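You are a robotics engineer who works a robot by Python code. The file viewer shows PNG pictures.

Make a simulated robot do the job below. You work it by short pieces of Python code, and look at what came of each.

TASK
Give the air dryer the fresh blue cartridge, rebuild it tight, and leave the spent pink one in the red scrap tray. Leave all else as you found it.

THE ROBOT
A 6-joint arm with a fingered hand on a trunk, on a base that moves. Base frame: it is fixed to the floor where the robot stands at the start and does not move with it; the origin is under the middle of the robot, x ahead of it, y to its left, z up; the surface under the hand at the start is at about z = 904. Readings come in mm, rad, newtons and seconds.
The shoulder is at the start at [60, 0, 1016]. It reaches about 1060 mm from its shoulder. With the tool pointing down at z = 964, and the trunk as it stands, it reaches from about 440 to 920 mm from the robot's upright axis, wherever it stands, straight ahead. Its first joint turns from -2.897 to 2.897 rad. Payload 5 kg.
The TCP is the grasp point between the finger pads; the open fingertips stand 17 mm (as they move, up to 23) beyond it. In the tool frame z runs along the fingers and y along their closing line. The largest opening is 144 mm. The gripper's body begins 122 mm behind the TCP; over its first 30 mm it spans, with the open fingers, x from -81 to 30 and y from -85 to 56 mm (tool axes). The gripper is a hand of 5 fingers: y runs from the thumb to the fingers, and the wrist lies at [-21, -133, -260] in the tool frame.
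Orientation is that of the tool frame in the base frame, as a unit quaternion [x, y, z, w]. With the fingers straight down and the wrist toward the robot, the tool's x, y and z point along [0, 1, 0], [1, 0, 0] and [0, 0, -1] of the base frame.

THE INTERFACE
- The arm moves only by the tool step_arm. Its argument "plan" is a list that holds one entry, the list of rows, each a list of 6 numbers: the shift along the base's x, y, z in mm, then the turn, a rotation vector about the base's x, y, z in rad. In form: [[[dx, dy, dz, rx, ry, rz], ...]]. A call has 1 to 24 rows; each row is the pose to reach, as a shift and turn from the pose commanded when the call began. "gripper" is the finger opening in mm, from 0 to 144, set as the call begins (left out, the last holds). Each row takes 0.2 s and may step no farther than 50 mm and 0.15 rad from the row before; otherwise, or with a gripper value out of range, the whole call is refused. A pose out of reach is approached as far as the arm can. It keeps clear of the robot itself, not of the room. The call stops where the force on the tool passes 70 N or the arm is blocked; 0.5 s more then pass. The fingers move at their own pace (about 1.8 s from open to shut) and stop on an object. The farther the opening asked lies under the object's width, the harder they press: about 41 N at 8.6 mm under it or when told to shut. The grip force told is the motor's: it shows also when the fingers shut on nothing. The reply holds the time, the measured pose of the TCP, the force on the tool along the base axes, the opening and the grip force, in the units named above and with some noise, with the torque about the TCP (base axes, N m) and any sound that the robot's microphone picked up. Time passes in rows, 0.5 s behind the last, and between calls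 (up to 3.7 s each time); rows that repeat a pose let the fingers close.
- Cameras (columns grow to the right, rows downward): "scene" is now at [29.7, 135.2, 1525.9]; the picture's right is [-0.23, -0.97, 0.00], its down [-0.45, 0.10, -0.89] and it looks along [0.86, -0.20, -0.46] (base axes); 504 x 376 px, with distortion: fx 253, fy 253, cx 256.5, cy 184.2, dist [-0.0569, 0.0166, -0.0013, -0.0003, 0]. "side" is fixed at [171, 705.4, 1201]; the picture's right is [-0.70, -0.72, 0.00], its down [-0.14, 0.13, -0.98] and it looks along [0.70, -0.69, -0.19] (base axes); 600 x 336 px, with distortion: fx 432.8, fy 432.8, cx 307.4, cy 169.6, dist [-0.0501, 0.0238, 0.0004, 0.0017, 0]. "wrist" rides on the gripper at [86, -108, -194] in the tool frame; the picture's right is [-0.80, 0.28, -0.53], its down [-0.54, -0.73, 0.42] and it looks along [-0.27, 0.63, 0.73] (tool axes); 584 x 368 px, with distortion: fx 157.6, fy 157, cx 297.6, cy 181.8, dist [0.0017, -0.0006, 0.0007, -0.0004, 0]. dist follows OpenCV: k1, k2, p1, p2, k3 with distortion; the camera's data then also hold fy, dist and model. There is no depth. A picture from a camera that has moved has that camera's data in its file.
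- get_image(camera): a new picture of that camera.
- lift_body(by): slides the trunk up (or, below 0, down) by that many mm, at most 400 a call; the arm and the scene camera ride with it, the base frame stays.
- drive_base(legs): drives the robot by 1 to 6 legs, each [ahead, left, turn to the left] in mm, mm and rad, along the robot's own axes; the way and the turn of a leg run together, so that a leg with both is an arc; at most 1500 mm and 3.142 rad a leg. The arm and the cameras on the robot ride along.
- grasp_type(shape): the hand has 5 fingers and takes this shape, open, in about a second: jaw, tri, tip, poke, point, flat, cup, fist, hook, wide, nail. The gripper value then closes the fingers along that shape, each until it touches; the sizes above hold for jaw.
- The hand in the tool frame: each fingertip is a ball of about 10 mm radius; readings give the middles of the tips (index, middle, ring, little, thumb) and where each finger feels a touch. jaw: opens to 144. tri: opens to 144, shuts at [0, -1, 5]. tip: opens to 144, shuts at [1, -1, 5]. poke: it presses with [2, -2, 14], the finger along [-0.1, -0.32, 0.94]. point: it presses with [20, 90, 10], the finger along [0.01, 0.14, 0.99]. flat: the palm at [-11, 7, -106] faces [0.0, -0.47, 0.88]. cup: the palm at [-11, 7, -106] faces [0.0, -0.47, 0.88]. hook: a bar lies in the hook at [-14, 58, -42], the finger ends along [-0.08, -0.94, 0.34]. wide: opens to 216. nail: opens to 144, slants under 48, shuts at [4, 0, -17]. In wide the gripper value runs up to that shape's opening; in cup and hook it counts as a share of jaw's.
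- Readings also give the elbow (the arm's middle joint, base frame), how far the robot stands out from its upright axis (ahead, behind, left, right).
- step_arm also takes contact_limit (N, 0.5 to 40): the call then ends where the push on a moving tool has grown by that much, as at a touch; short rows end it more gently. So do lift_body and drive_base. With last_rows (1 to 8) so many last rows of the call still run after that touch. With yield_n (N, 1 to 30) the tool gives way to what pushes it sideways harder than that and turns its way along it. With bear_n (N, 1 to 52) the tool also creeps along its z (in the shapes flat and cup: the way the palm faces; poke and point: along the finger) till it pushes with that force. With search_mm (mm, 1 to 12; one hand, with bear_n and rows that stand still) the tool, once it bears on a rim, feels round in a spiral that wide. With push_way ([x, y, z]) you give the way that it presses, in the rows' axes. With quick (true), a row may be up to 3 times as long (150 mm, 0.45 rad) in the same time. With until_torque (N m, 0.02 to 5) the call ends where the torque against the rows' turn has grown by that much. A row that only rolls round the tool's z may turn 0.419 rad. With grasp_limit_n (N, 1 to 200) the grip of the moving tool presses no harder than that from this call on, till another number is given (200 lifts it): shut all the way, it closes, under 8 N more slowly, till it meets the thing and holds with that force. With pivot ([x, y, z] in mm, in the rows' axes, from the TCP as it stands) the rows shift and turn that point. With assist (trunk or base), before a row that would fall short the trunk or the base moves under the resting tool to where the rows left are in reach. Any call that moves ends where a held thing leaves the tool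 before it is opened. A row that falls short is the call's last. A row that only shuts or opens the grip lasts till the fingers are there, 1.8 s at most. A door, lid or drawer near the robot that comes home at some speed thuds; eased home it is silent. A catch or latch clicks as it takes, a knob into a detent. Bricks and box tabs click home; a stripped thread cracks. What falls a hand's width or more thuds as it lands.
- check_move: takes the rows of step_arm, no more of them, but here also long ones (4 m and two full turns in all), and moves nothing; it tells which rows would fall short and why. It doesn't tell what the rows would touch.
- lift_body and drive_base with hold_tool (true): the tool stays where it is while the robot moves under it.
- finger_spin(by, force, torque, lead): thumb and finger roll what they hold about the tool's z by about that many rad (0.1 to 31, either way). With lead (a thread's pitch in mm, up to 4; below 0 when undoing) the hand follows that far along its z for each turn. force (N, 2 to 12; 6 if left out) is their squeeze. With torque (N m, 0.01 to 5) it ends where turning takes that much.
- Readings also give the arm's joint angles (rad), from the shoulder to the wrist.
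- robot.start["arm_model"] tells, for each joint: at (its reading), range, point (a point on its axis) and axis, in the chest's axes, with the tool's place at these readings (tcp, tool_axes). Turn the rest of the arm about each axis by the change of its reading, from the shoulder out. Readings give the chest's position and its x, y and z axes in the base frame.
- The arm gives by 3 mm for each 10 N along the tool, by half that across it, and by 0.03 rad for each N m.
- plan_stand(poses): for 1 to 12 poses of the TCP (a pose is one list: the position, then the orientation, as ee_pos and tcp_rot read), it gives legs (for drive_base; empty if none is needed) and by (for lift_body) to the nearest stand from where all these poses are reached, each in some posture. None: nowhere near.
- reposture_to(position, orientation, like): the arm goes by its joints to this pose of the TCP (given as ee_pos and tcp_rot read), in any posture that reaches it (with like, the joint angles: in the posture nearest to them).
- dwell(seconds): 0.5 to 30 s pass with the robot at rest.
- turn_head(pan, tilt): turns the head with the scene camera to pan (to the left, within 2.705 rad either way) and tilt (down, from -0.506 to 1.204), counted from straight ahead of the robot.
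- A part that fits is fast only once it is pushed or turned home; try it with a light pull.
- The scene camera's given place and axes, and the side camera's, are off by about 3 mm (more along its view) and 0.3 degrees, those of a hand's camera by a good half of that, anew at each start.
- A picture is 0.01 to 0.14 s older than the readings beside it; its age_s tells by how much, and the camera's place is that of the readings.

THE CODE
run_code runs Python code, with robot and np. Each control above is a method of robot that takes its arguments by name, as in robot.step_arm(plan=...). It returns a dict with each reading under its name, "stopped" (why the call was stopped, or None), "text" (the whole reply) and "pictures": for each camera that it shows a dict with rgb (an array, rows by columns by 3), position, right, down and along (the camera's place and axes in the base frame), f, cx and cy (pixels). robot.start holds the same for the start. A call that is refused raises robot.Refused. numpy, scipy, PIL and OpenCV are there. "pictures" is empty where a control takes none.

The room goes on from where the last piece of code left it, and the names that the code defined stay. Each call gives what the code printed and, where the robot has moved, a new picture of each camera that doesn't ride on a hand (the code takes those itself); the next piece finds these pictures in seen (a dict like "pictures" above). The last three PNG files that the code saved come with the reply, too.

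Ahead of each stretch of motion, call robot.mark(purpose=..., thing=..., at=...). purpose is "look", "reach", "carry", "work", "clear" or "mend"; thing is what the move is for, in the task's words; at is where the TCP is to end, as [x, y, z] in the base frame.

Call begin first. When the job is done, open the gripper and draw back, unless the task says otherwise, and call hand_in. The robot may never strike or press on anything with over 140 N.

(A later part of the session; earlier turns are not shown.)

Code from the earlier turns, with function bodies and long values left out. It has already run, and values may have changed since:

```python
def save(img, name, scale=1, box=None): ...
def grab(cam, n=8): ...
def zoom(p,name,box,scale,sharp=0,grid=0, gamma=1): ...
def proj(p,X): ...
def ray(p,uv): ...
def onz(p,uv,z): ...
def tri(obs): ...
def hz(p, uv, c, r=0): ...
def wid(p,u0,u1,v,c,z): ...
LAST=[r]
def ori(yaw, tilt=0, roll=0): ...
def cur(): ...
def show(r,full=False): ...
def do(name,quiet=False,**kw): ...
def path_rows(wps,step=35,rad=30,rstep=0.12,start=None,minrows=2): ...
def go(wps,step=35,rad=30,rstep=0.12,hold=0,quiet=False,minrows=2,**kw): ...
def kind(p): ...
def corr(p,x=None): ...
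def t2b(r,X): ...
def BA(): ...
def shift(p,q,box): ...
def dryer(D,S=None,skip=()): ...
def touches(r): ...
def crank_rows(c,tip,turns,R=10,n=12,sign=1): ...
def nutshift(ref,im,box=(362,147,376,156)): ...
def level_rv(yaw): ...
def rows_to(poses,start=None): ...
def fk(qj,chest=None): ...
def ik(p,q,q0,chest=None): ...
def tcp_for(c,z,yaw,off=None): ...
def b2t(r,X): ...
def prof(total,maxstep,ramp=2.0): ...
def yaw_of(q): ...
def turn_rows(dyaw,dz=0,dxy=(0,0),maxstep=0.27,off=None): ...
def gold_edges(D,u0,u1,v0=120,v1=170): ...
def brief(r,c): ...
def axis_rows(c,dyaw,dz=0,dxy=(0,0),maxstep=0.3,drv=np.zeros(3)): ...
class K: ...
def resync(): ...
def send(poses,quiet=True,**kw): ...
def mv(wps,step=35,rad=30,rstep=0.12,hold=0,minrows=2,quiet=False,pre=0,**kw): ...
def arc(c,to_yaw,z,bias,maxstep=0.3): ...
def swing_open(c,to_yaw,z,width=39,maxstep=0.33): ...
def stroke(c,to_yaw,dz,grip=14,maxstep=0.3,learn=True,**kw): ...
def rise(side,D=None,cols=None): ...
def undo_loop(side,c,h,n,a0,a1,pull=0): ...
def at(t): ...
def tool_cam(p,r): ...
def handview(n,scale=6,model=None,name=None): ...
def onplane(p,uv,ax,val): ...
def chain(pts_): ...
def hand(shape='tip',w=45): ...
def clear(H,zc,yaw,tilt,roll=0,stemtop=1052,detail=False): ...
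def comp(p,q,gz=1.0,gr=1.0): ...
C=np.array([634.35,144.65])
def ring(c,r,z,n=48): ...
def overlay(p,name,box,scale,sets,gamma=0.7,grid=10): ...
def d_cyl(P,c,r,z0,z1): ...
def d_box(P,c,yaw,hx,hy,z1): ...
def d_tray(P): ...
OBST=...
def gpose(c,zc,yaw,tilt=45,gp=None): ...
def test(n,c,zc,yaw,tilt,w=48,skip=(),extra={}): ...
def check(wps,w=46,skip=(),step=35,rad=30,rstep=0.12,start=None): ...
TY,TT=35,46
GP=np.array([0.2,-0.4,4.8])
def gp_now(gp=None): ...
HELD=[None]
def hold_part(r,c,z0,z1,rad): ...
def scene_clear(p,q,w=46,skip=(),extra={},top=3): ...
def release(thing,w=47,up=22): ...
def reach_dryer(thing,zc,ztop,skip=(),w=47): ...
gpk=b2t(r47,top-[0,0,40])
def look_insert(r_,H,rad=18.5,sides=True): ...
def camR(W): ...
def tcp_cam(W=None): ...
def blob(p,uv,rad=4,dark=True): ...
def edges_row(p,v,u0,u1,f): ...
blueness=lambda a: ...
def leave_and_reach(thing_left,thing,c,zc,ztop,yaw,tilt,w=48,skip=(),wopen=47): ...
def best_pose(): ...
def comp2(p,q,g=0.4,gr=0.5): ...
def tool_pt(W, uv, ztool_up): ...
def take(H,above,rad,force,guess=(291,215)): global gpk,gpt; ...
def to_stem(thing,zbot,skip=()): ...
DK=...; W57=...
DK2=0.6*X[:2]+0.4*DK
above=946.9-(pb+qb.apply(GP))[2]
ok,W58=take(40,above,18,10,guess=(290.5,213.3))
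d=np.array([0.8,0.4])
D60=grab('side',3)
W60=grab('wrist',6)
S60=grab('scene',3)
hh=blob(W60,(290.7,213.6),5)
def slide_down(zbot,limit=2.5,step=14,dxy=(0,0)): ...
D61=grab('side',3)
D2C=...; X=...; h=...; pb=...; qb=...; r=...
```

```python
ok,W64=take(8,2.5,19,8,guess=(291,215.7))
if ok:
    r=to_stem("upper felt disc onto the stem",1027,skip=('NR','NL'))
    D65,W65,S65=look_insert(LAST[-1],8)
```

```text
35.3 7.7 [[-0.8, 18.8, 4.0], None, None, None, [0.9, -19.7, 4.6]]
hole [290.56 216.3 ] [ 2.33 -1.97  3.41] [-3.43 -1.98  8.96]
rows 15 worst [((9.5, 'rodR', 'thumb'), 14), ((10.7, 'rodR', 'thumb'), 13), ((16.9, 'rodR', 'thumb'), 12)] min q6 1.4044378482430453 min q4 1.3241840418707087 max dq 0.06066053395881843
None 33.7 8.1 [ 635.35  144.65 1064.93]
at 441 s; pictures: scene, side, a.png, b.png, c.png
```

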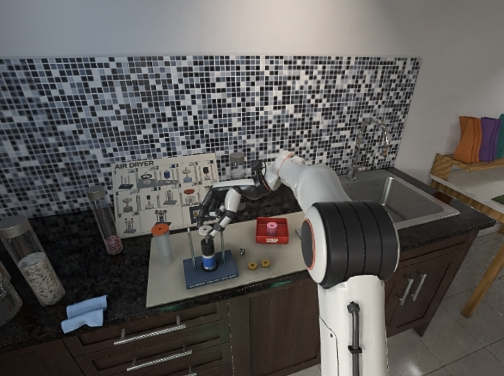

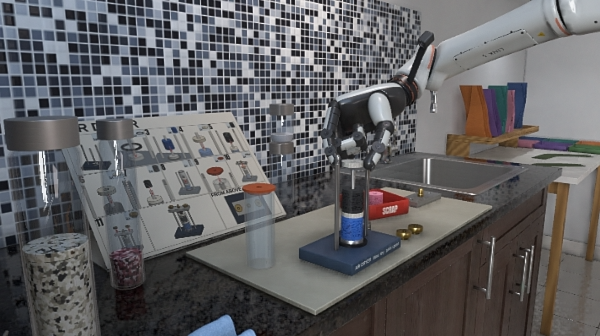

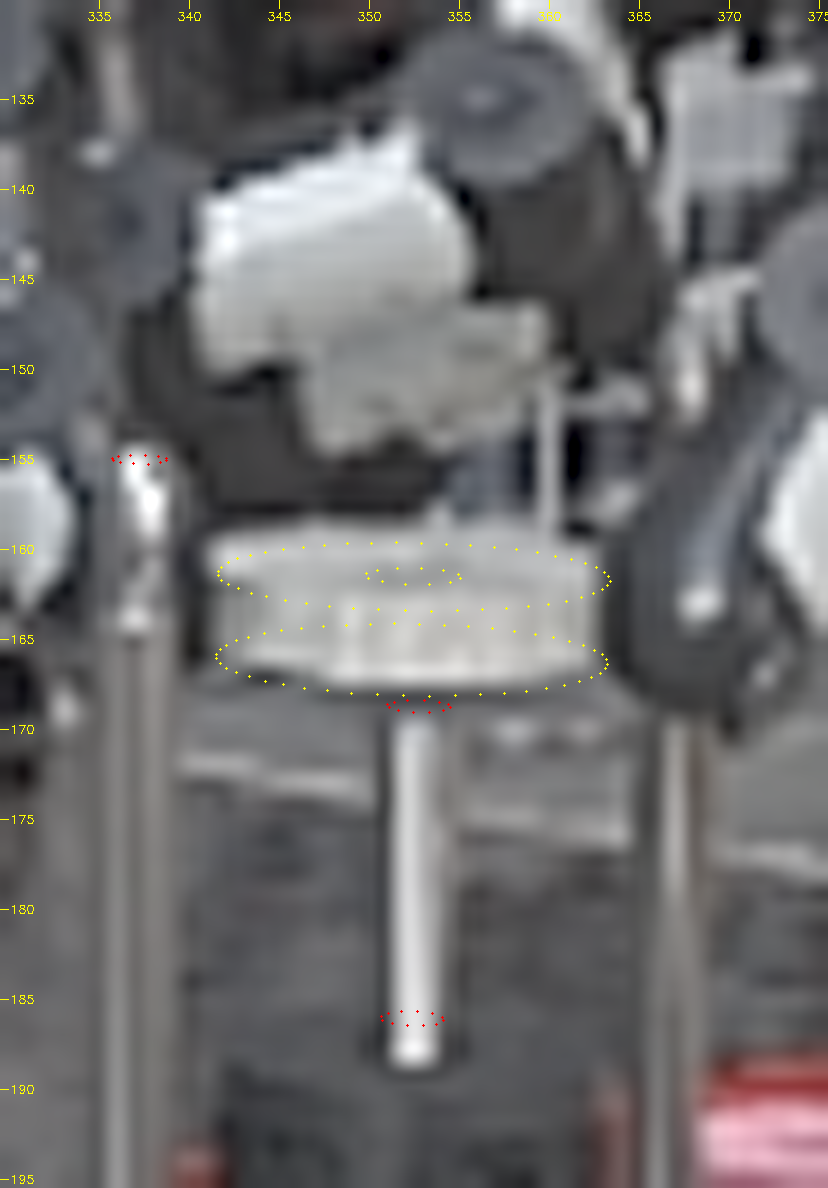

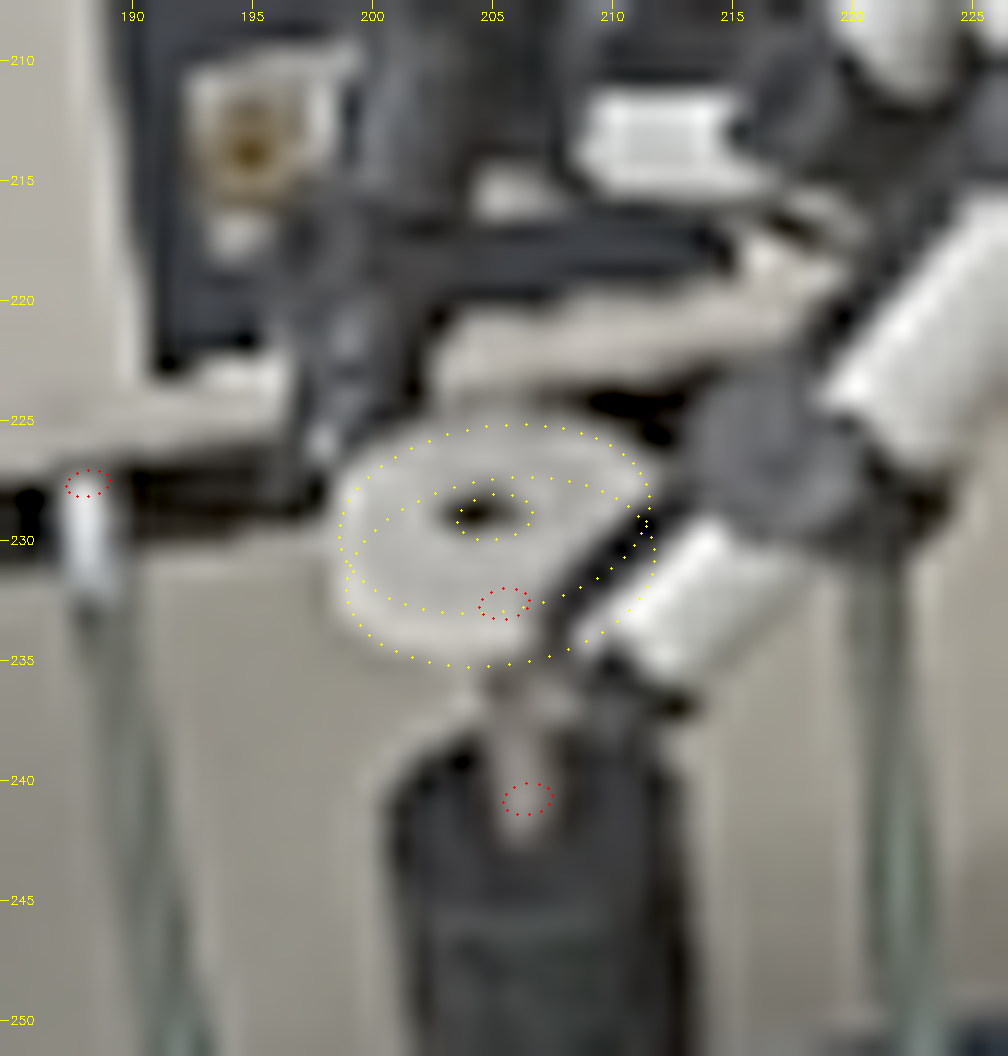

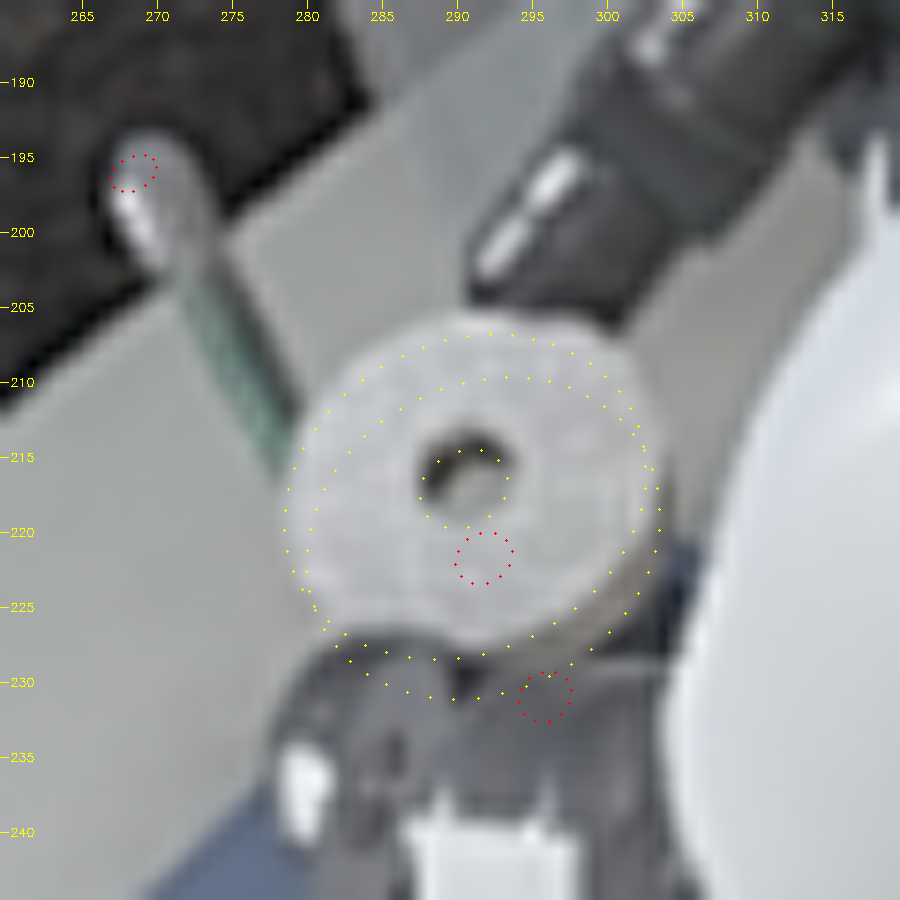

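```python
d=np.array([-0.7,-1.6])
r=send([(K.p+[*d,-z],K.q) for z in (1.5,3.5,5.5,8,10,12,15,19)],contact_limit=1.8); print(r['stopped'],r['ft_force'],gp_now(gpk))
W66=grab('wrist',6); D66=grab('side',3)
overlay(W66,'c.png',(260,185,320,245),12,[],grid=5)
overlay(D66,'a.png',(330,140,376,196),14,[],grid=5)
```

```text
None [0.1, 1.3, 1.4] [ 634.45  143.95 1047.93]
at 443 s; pictures: scene, side, c.png, a.png
```

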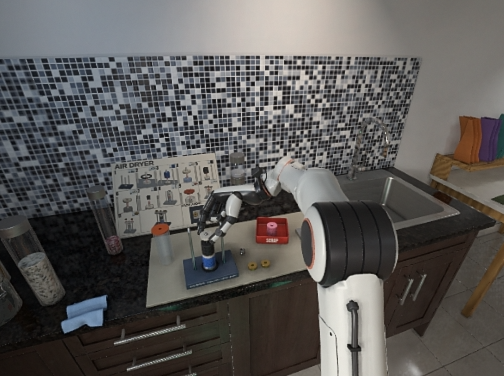

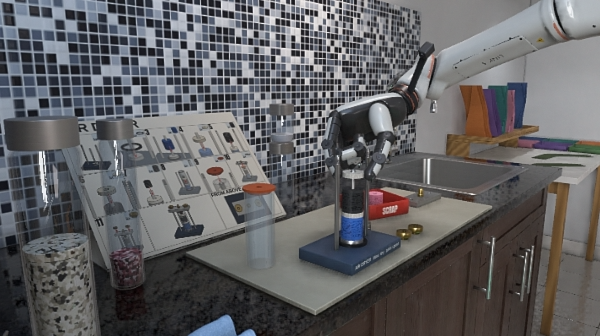

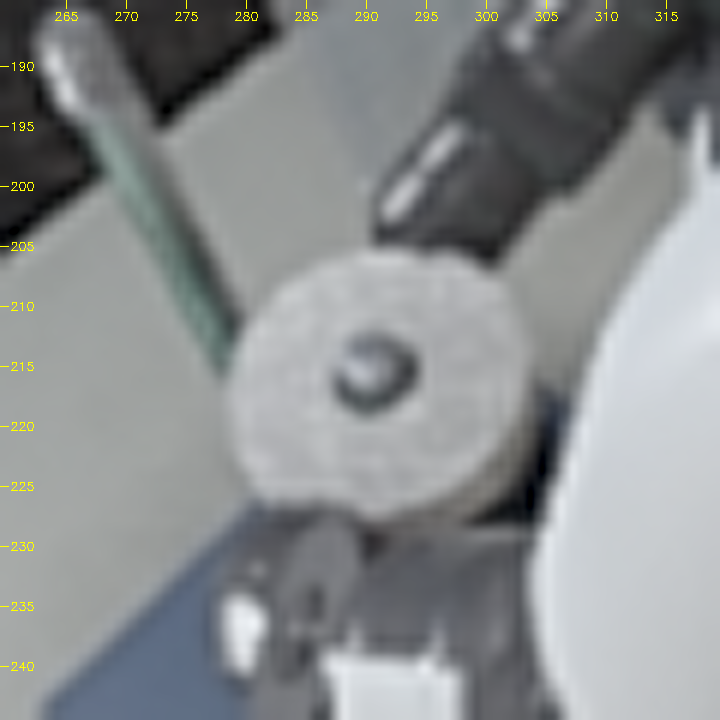

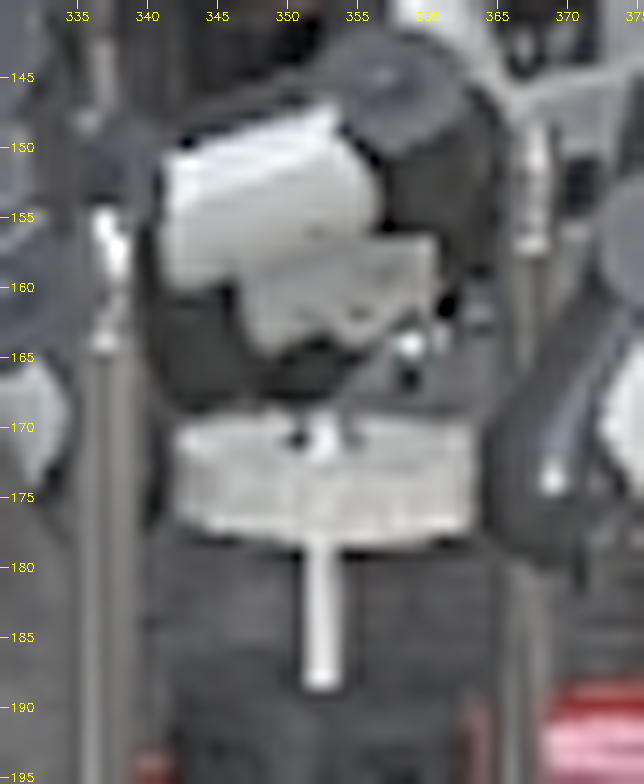

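```python
dz=gp_now(gpk)[2]-1027
r=send([(K.p+[0,0,-z],K.q) for z in np.linspace(4,dz+5,7)],contact_limit=2); print(r['stopped'],r['ft_force'],gp_now(gpk))
D67=grab('side',3); overlay(D67,'b.png',(315,160,395,255),9,[(ring(C,18.5,z),(255,255,0)) for z in (1026.5,1034.5)],grid=5)
if r['stopped'] and abs(gp_now(gpk)[2]-1027)<3:
    HELD[0]=None
    robot.mark(purpose="clear", thing="upper felt disc", at=[K.p[0],K.p[1],1130])
    r=mv([(K.p+[0,0,14],K.q)],pre=1,step=10,gripper=47,quiet=True)
    SP=np.array([691.2,30.4]); gps=np.array([0.3,-0.4,5])
    p1,q1=gpose(SP,945,10,0,gp=gps)
    robot.mark(purpose="reach", thing="spring", at=gpose(SP,921,10,0,gp=gps)[0].tolist())
    wps=[(np.r_[K.p[:2],1138],K.q,16),([692,25,1120],ori(14,10),35),([p1[0],p1[1],1030],q1,30),(p1,q1)]
    if check(wps,36,skip=('spring','mat'),step=34)>7:
        r=mv(wps,step=34,gripper=33)
        W68=grab('wrist',8); S68=grab('scene',3); D68=grab('side',3)
        overlay(W68,'c.png',(260,190,325,255),13,[(ring(SP,8,927),(255,255,0)),(ring(SP,8,907),(255,255,0))],grid=5)
        overlay(S68,'a.png',(220,220,280,280),14,[(ring(SP,8,927,16),(255,255,0))],grid=5)
```

```text
stopped in row 7: the force on the tool changed by as much as was asked; the commanded pose now lies on the row's line, as far along as the tool got [0.3, 1.1, 0.8] [ 633.45  142.25 1026.83]
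rows 16 worst [((9.3, 'rodR', 'thumb'), 0), ((10.1, 'rodR', 'thumb'), 1), ((22.6, 'NR', 'thumb'), 15)] min q6 0.5813622110217862 min q4 1.2916282957980088 max dq 0.1501817610422198
t: 450.5 | ee_pos: [692.0, 31.3, 949.3] | tcp_rot: [0.643, 0.766, -0.003, 0.002] | ft_force: [0.3, -0.1, 0.0] | ft_torque: [-0.02, 0.01, -0.01] | width: 34.7 | finger_force: 0.0 | fingertips: [[0.7, 27.7, 4.2], [-12.1, -5.3, -67.2], [-35.0, -10.3, -79.2], [-52.2, -11.5, -88.1], [0.6, -27.8, 4.3]] | joint angles: [0.023, 0.223, 0.0, 1.792, 0.089, 0.578, -0.518] | joints allow a turn about the tool's z of: [0.0, -1.745]
   err [ 0.35  1.13 -0.7 ] [-0.41  0.05 -0.02]
at 450 s; pictures: scene, side, b.png, c.png, a.png
```

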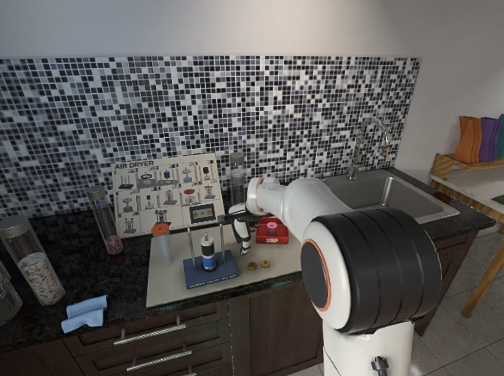

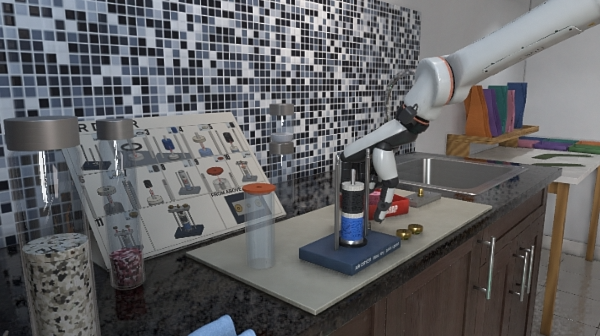

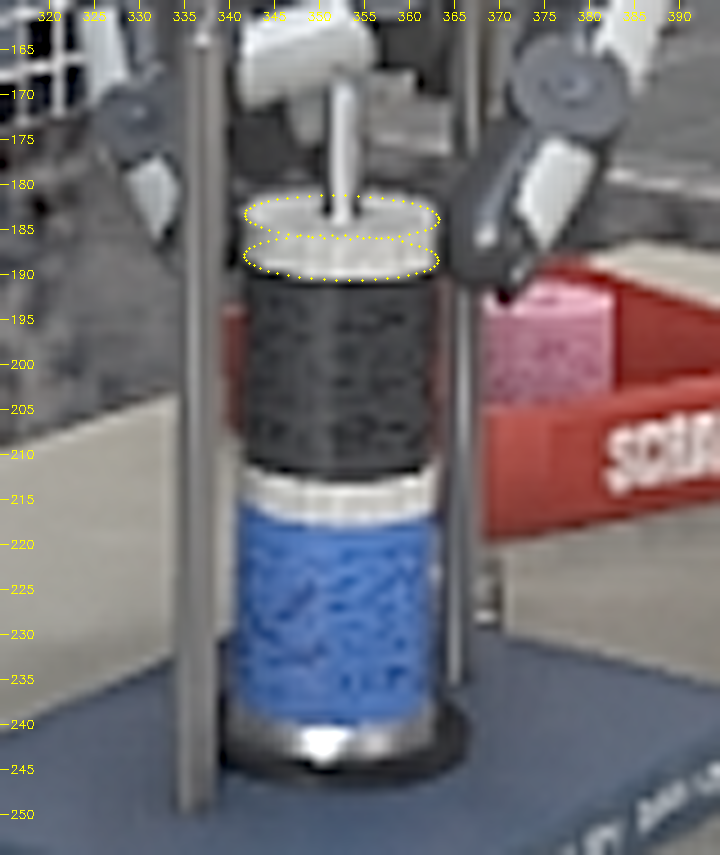

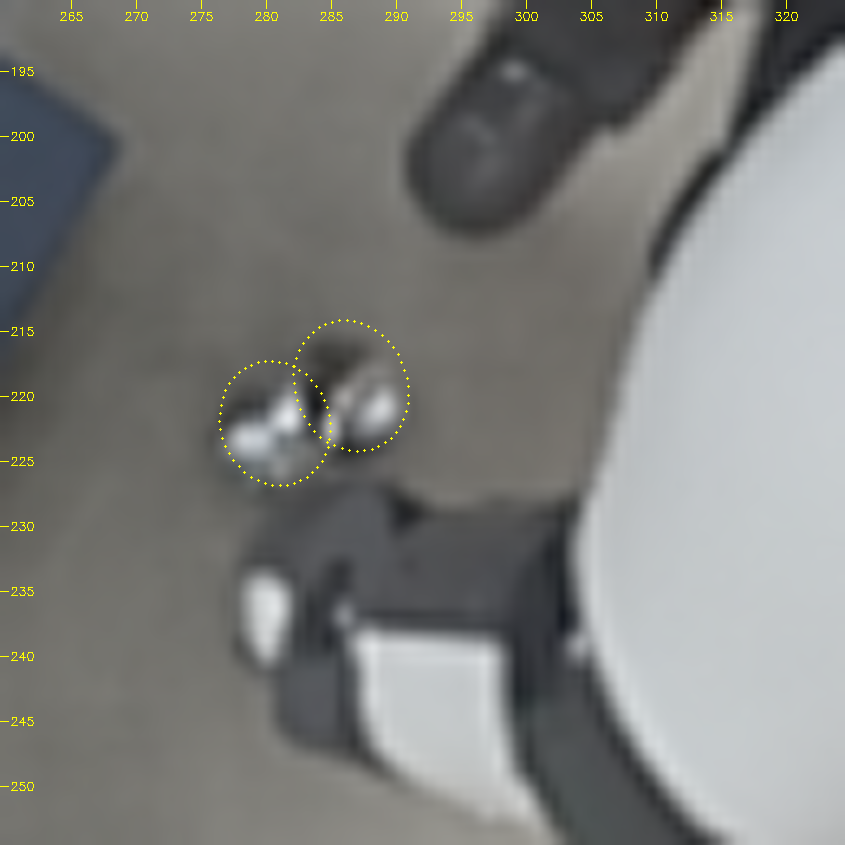

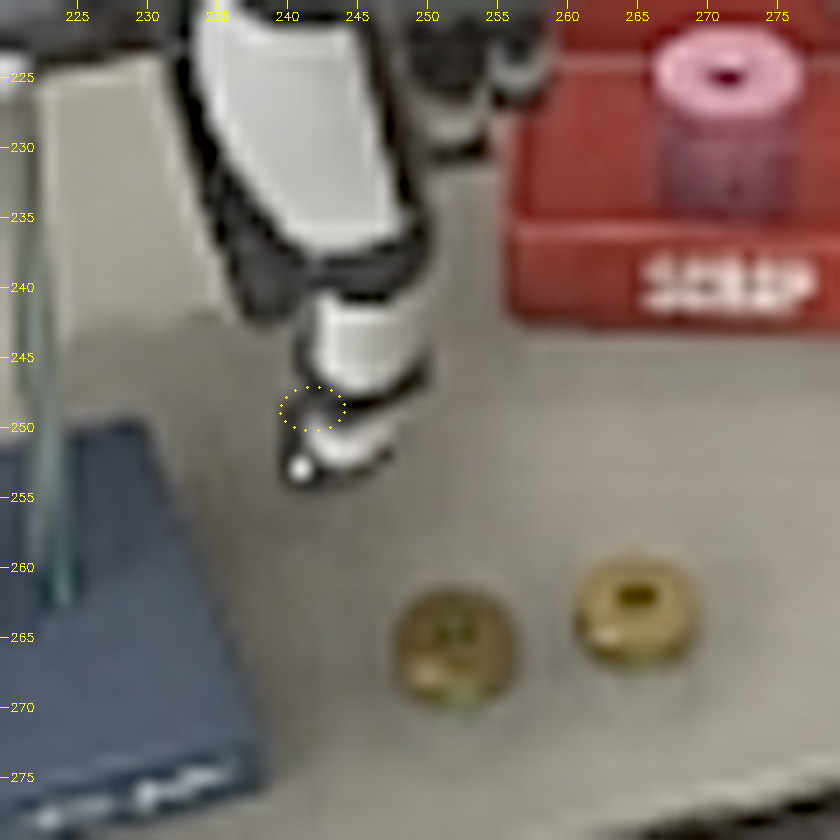

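```python
print(K.p, cur())
W=grab('wrist',3)
zoom(W,'a.png',(220,140,380,290),6)
```

```text
[691.65  30.17 950.  ] (array([692. ,  31.3, 949.3]), Rotation.from_matrix(array([[-0.17,  0.98, -0.  ],
                            [ 0.98,  0.17, -0.01],
                            [-0.01, -0.  , -1.  ]])))
at 450 s; pictures: a.png
```

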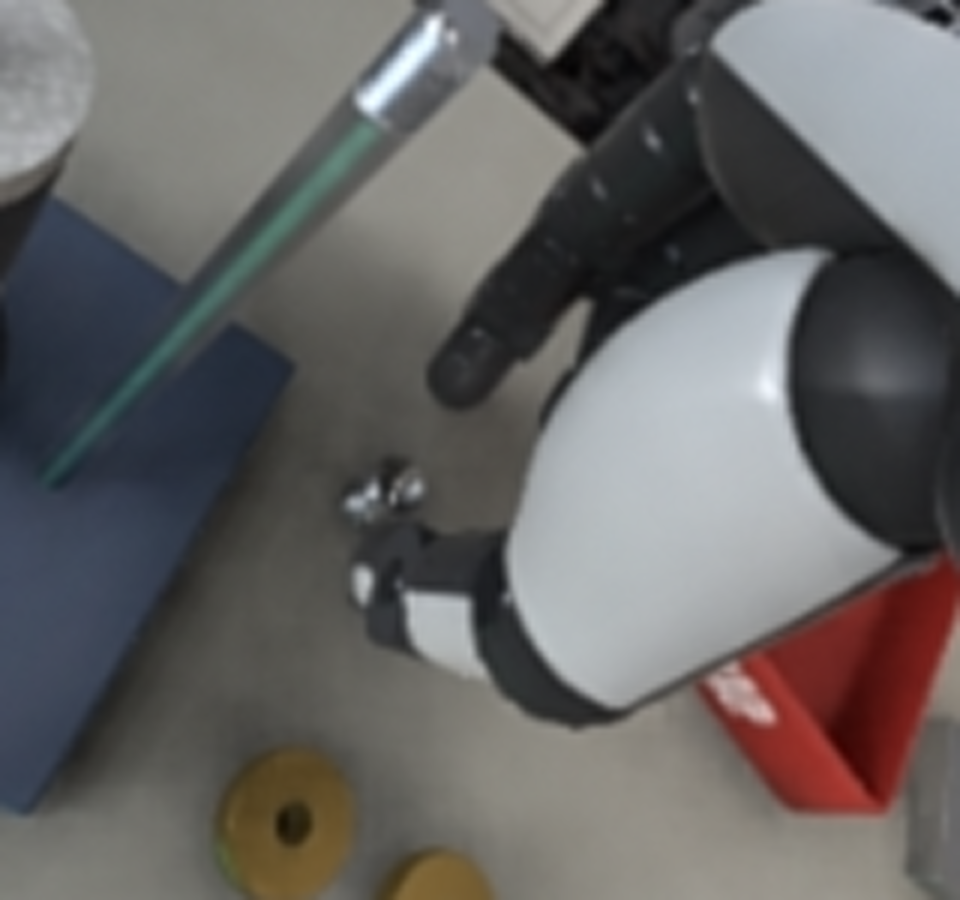

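```python
W=grab('wrist',8); S=grab('scene',4); D=grab('side',4)
print(SP)
sets=[(ring(SP,8,908,24),(255,255,0)),(ring(SP,8,928,24),(255,0,0)),(ring(SP,4.5,928,12),(255,0,0))]
overlay(W,'a.png',(270,205,300,235),30,sets,grid=5)
zoom(W,'b.png',(270,205,300,235),30)
print(best_pose(), tcp_for(SP,925.7,10))
print({k:(np.array(v).shape if not isinstance(v,tuple) else v) for k,v in OBST.items()})
```

```text
[691.2  30.4]
(array([691.6 ,  31.12, 948.92]), Rotation.from_matrix(array([[-0.17,  0.98, -0.  ],
                            [ 0.98,  0.17, -0.01],
                            [-0.01, -0.  , -1.  ]]))) (array([691.78,  29.99, 925.7 ]), Rotation.from_matrix(array([[-0.17,  0.98,  0.  ],
                            [ 0.98,  0.17,  0.  ],
                            [ 0.  ,  0.  , -1.  ]])))
{'rodR': (), 'rodL': (), 'stem': (), 'base': (), 'mat': (), 'tray': (), 'plate': (), 'glass': (), 'NR': (), 'NL': (), 'jar': (), 'spring': (), 'pink': ()}
at 450 s; pictures: a.png, b.png
```

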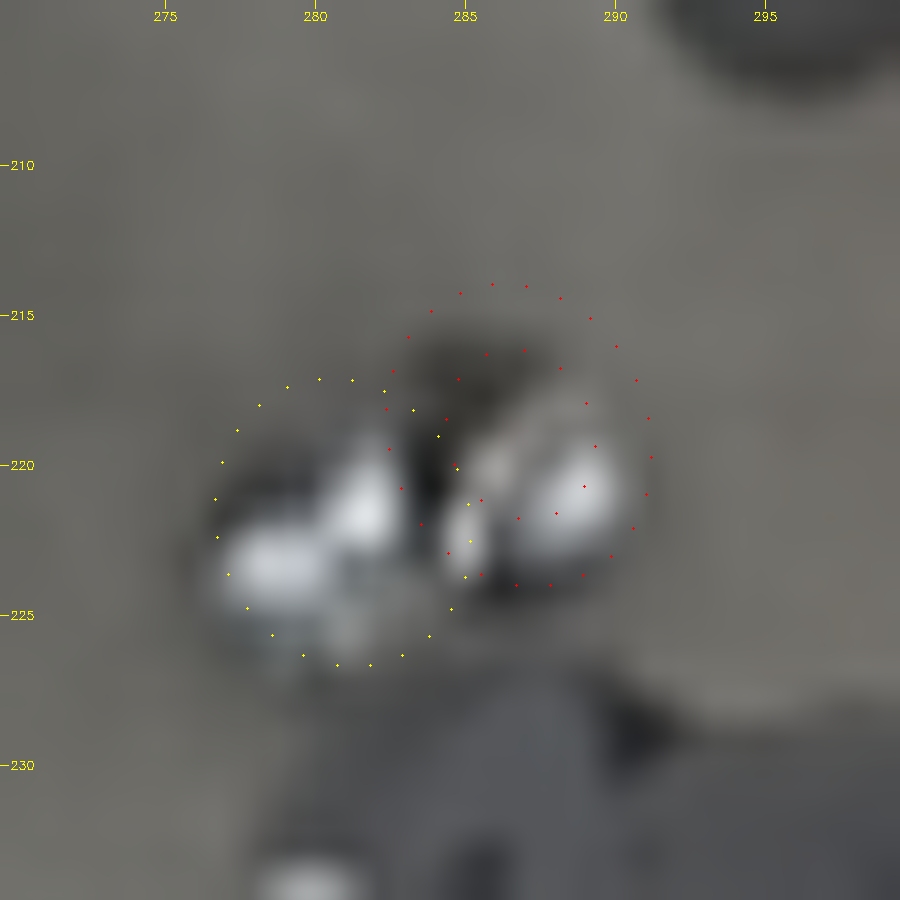

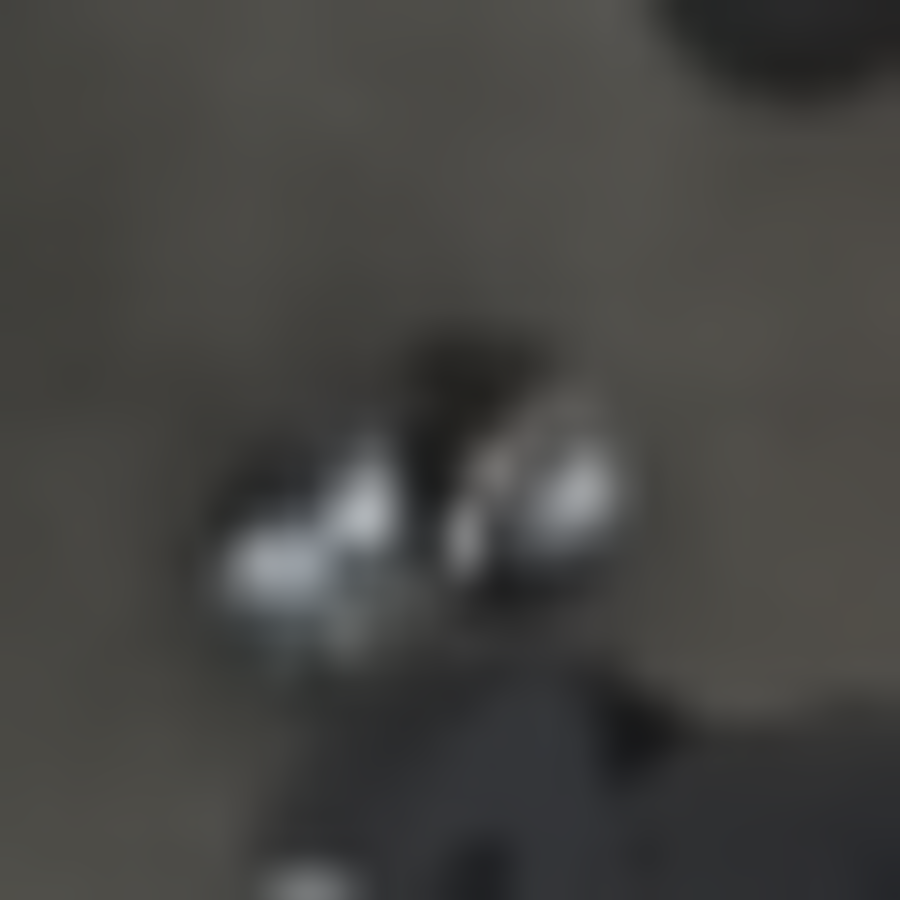

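```python
a=onz(corr(W),(286.3,220.1),928); b=onz(corr(W),(280.8,222.9),908); print(a,b)
SPn=(a[:2]+b[:2])/2*0.75+SP*0.25; print(SPn)
q=ori(10); p=np.r_[SPn,926.3]-q.apply([0.3,0.5,0])
p2,q2=comp2(p,q); print(p,p2)
robot.mark(purpose="reach",thing="spring",at=p.tolist())
r=mv([(p2,q2)],step=10,gripper=26)
print(r['ft_force'],r['width'],r.get('touch'))
W=grab('wrist',6); zoom(W,'a.png',(265,185,325,245),15,grid=5)
```

```text
[688.99  30.2  928.  ] [689.52  29.69 908.  ]
[689.74  30.06]
[689.3   29.68 926.3 ] [689.32  29.3  926.73]
t: 451.8 | ee_pos: [691.9, 31.1, 925.2] | tcp_rot: [0.643, 0.766, -0.002, 0.003] | ft_force: [0.1, 0.2, 1.1] | ft_torque: [-0.01, -0.02, 0.0] | width: 26.0 | finger_force: 0.1 | fingertips: [[-0.3, 23.1, 6.3], [-12.1, -5.3, -67.2], [-35.0, -10.3, -79.2], [-51.6, -10.8, -88.1], [-0.6, -23.6, 3.6]] | joint angles: [0.024, 0.243, 0.0, 1.829, 0.134, 0.517, -0.534] | joints allow a turn about the tool's z of: [0.0, -1.92]
   err [ 2.58  1.8  -1.53] [-0.59 -0.11 -0.04]
[0.1, 0.2, 1.1] 26.0 None
at 452 s; pictures: scene, side, a.png
```

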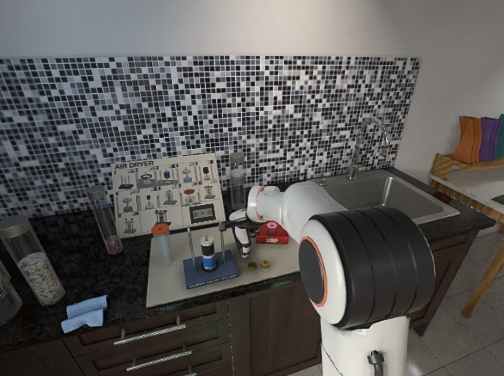

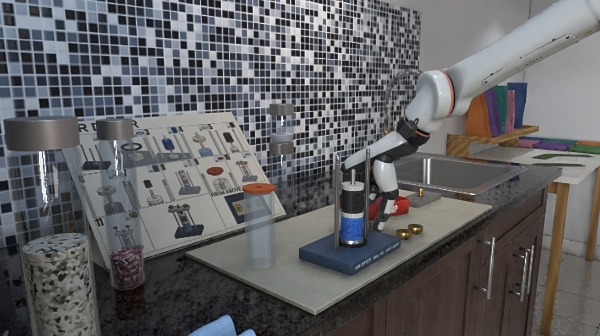

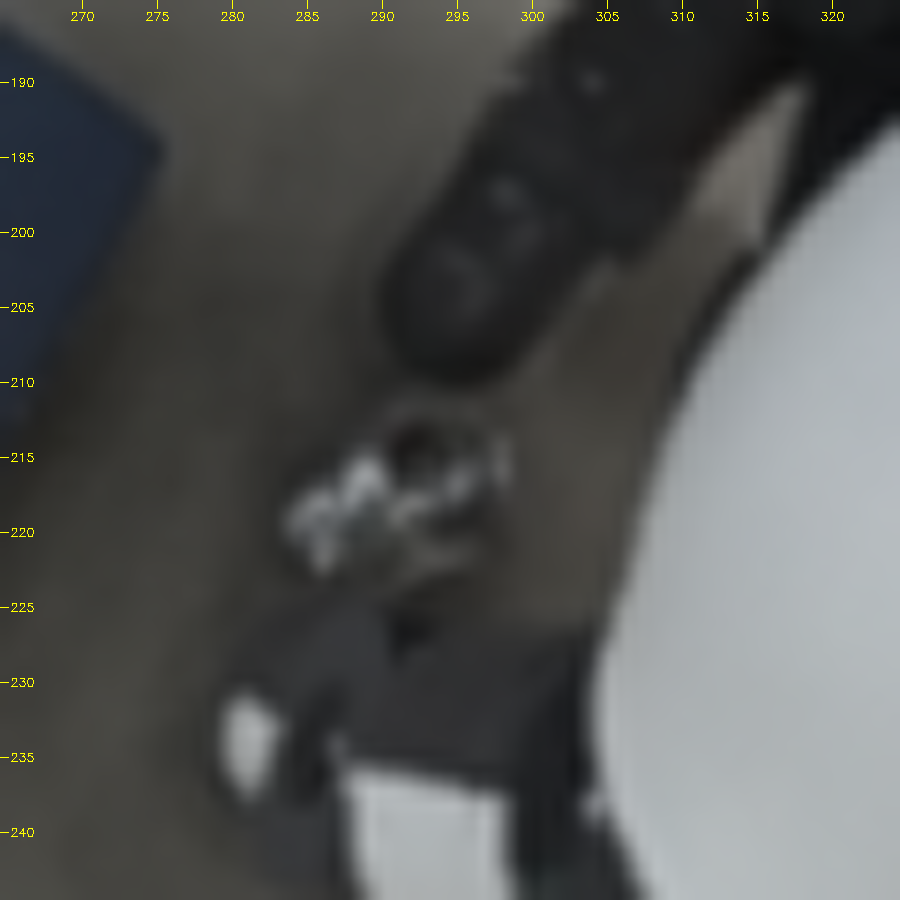

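```python
W=grab('wrist',10)
pc,qc=tcp_cam(W); print(pc,cur()[0],K.p)
c0=(pc+qc.apply([0.3,0.5,0]))[:2]; print(c0)
sets=[(ring(c0,8,908,24),(255,255,0)),(ring(c0,8,928,24),(255,0,0)),(ring(c0,4.5,928,12),(255,0,0))]
overlay(W,'a.png',(275,202,305,232),30,sets,grid=5)
print(onz(corr(W),(293.3,216.7),928))
```

```text
[690.49  29.77 926.82] [691.9  31.1 925.2] [689.32  29.3  926.73]
[690.94  30.15]
[687.87  29.25 928.  ]
at 452 s; pictures: a.png
```

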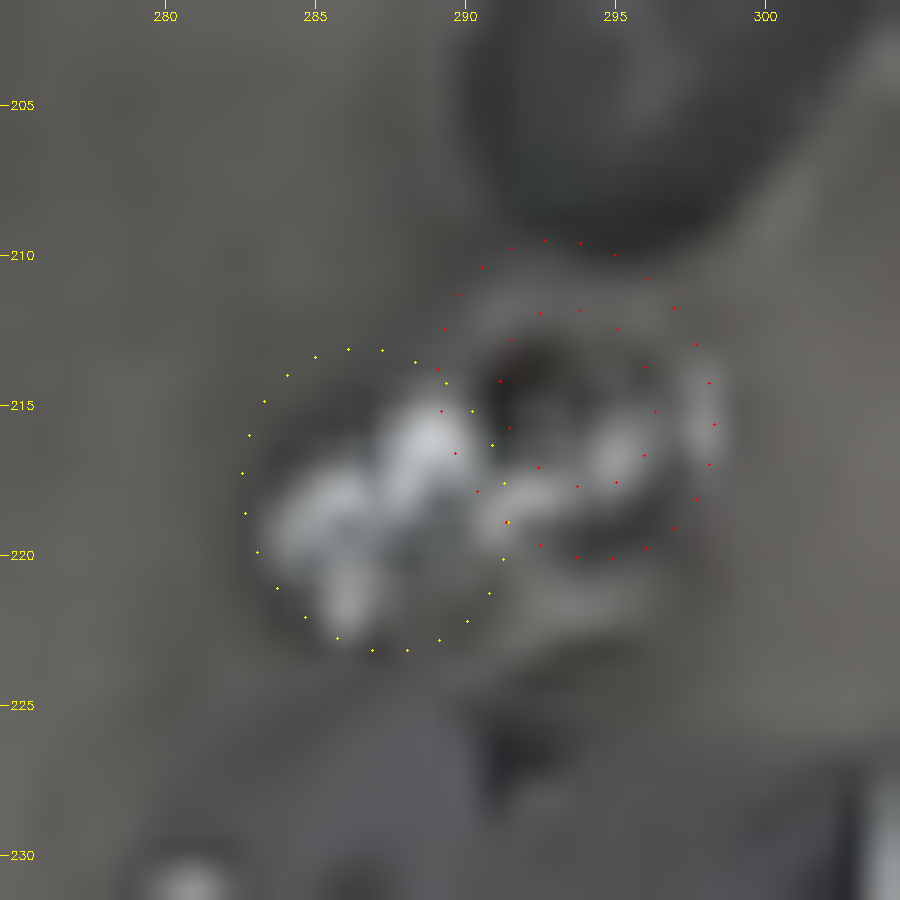

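```python
r=send([(K.p+[0,0,0.5],K.q)],gripper=0,grasp_limit_n=8); print(r['width'],r['finger_force'],r.get('touch'),r['ft_force'],r['ee_pos'])
W=grab('wrist',10)
pc,qc=tcp_cam(W); c0=(pc+qc.apply([0.3,0.5,0]))[:2]; print(pc)
sets=[(ring(c0,8,908,24),(255,255,0)),(ring(c0,8,928,24),(255,0,0)),(ring(c0,4.5,928,12),(255,0,0))]
overlay(W,'a.png',(275,202,305,232),30,sets,grid=5)
print(touches(r))
```

```text
13.7 7.9 [[0.8, 7.1, 7.0], None, None, None, [0.5, -10.4, 3.8]] [-0.7, -1.1, 0.8] [691.8, 30.7, 925.4]
[690.32  29.34 927.05]
[array([698.67,  32.67, 918.4 ]), None, None, None, array([681.48,  29.36, 921.59])]
at 453 s; pictures: scene, side, a.png
```

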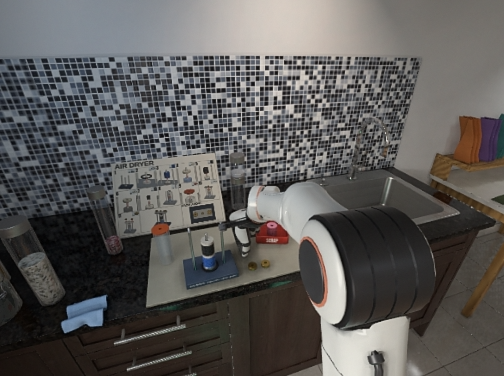

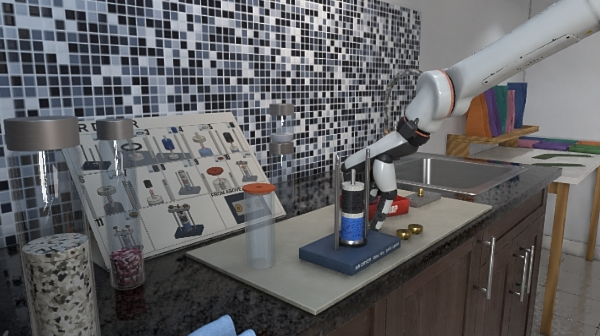

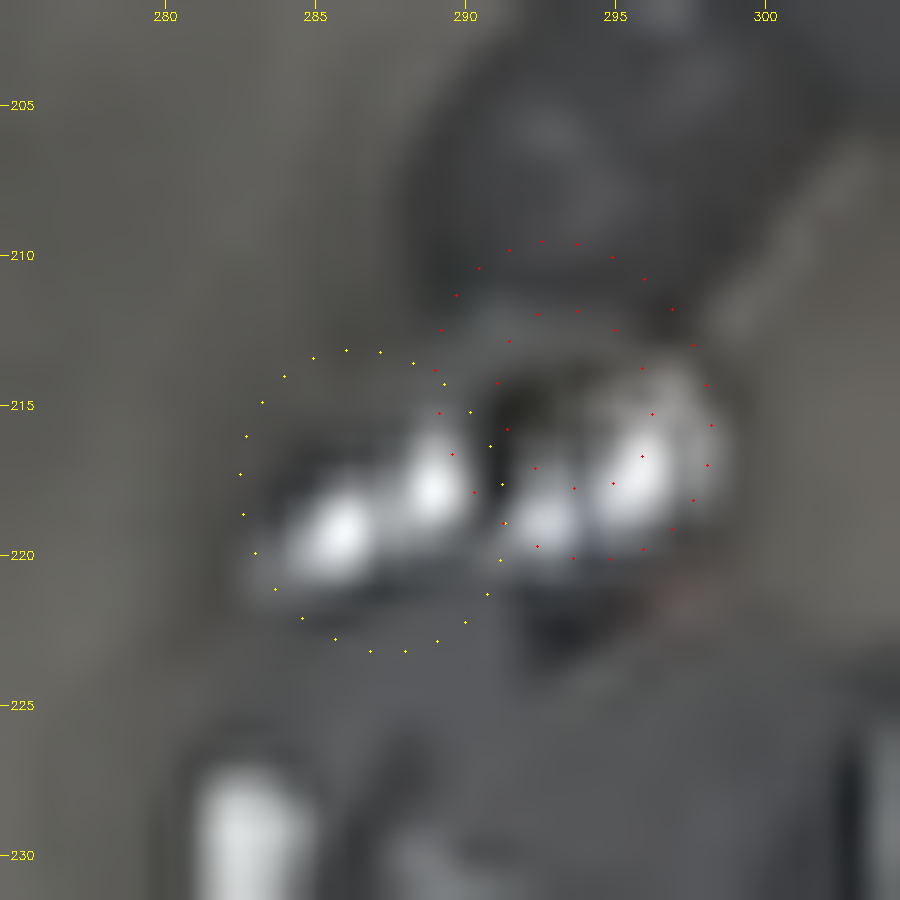

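```python
gpk=np.array([0.6,-1.0,18.5]); gpt=np.array([0.6,-1.0,-1.5])
t=t2b(r,gpt); hold_part(r,t[:2],908.5,928,8)
OBST.pop('spring',None)
q=ori(21); p=np.r_[C,1069]-q.apply(gpk); print(p)
wps=[(K.p+[0,3,110],K.q,50),(np.r_[K.p[:2]+[-6,30],1135],ori(14),50),(np.r_[p[:2],1135],q,30),(p,q)]
print(check(wps,w=14,skip=('mat',),step=35))
for s in [('mat','stem')]: print(check(wps,w=14,skip=s,step=35))
```

```text
[ 635.5   144.45 1087.5 ]
rows 13 worst [((10.1, 'stem', 'part'), 12), ((15.5, 'stem', 'part'), 11), ((19.0, 'NR', 'thumb'), 0)] min q6 0.5382486243131013 min q4 1.4841521511210696 max dq 0.08853086404875676
10.1
rows 13 worst [((19.0, 'NR', 'thumb'), 0), ((28.0, 'rodR', 'thumb'), 8), ((29.0, 'rodR', 'thumb'), 12)] min q6 0.5382486243131013 min q4 1.4841521511210696 max dq 0.08853086404875676
19.0
at 453 s; pictures: none, as the robot has not moved
```

```python
p=np.r_[C,1066]-q.apply(gpk); wps[-1]=(p,q)
robot.mark(purpose="carry",thing="spring",at=(p+[0,0,-30]).tolist())
r=mv(wps,step=32)
print(r.get('touch'),r['width'],gp_now(gpk))
D,W,S=look_insert(r,20,8)
```

```text
t: 456.5 | ee_pos: [636.8, 147.4, 1084.3] | tcp_rot: [0.565, 0.825, -0.002, 0.001] | ft_force: [0.4, 0.1, -0.1] | ft_torque: [-0.04, -0.01, 0.0] | width: 13.6 | finger_force: 7.9 | fingertips: [[1.1, 13.7, 5.9], [-12.6, -3.2, -84.4], [-34.2, -5.1, -93.1], [-52.3, -7.7, -100.6], [0.1, -18.9, 4.4]] | touch: [[0.8, 7.1, 6.6], -, -, -, [0.9, -10.4, 4.2]] | joint angles: [-0.171, 0.044, 0.0, 1.677, -0.08, 0.923, -0.522] | joints allow a turn about the tool's z of: [2.094, -1.745]
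   err [ 1.3   2.95 -0.2 ] [-0.25  0.04  0.19]
[[0.8, 7.1, 6.6], None, None, None, [0.9, -10.4, 4.2]] 13.6 [ 635.64  147.52 1065.8 ]
at 457 s; pictures: scene, side, a.png, b.png, c.png
```

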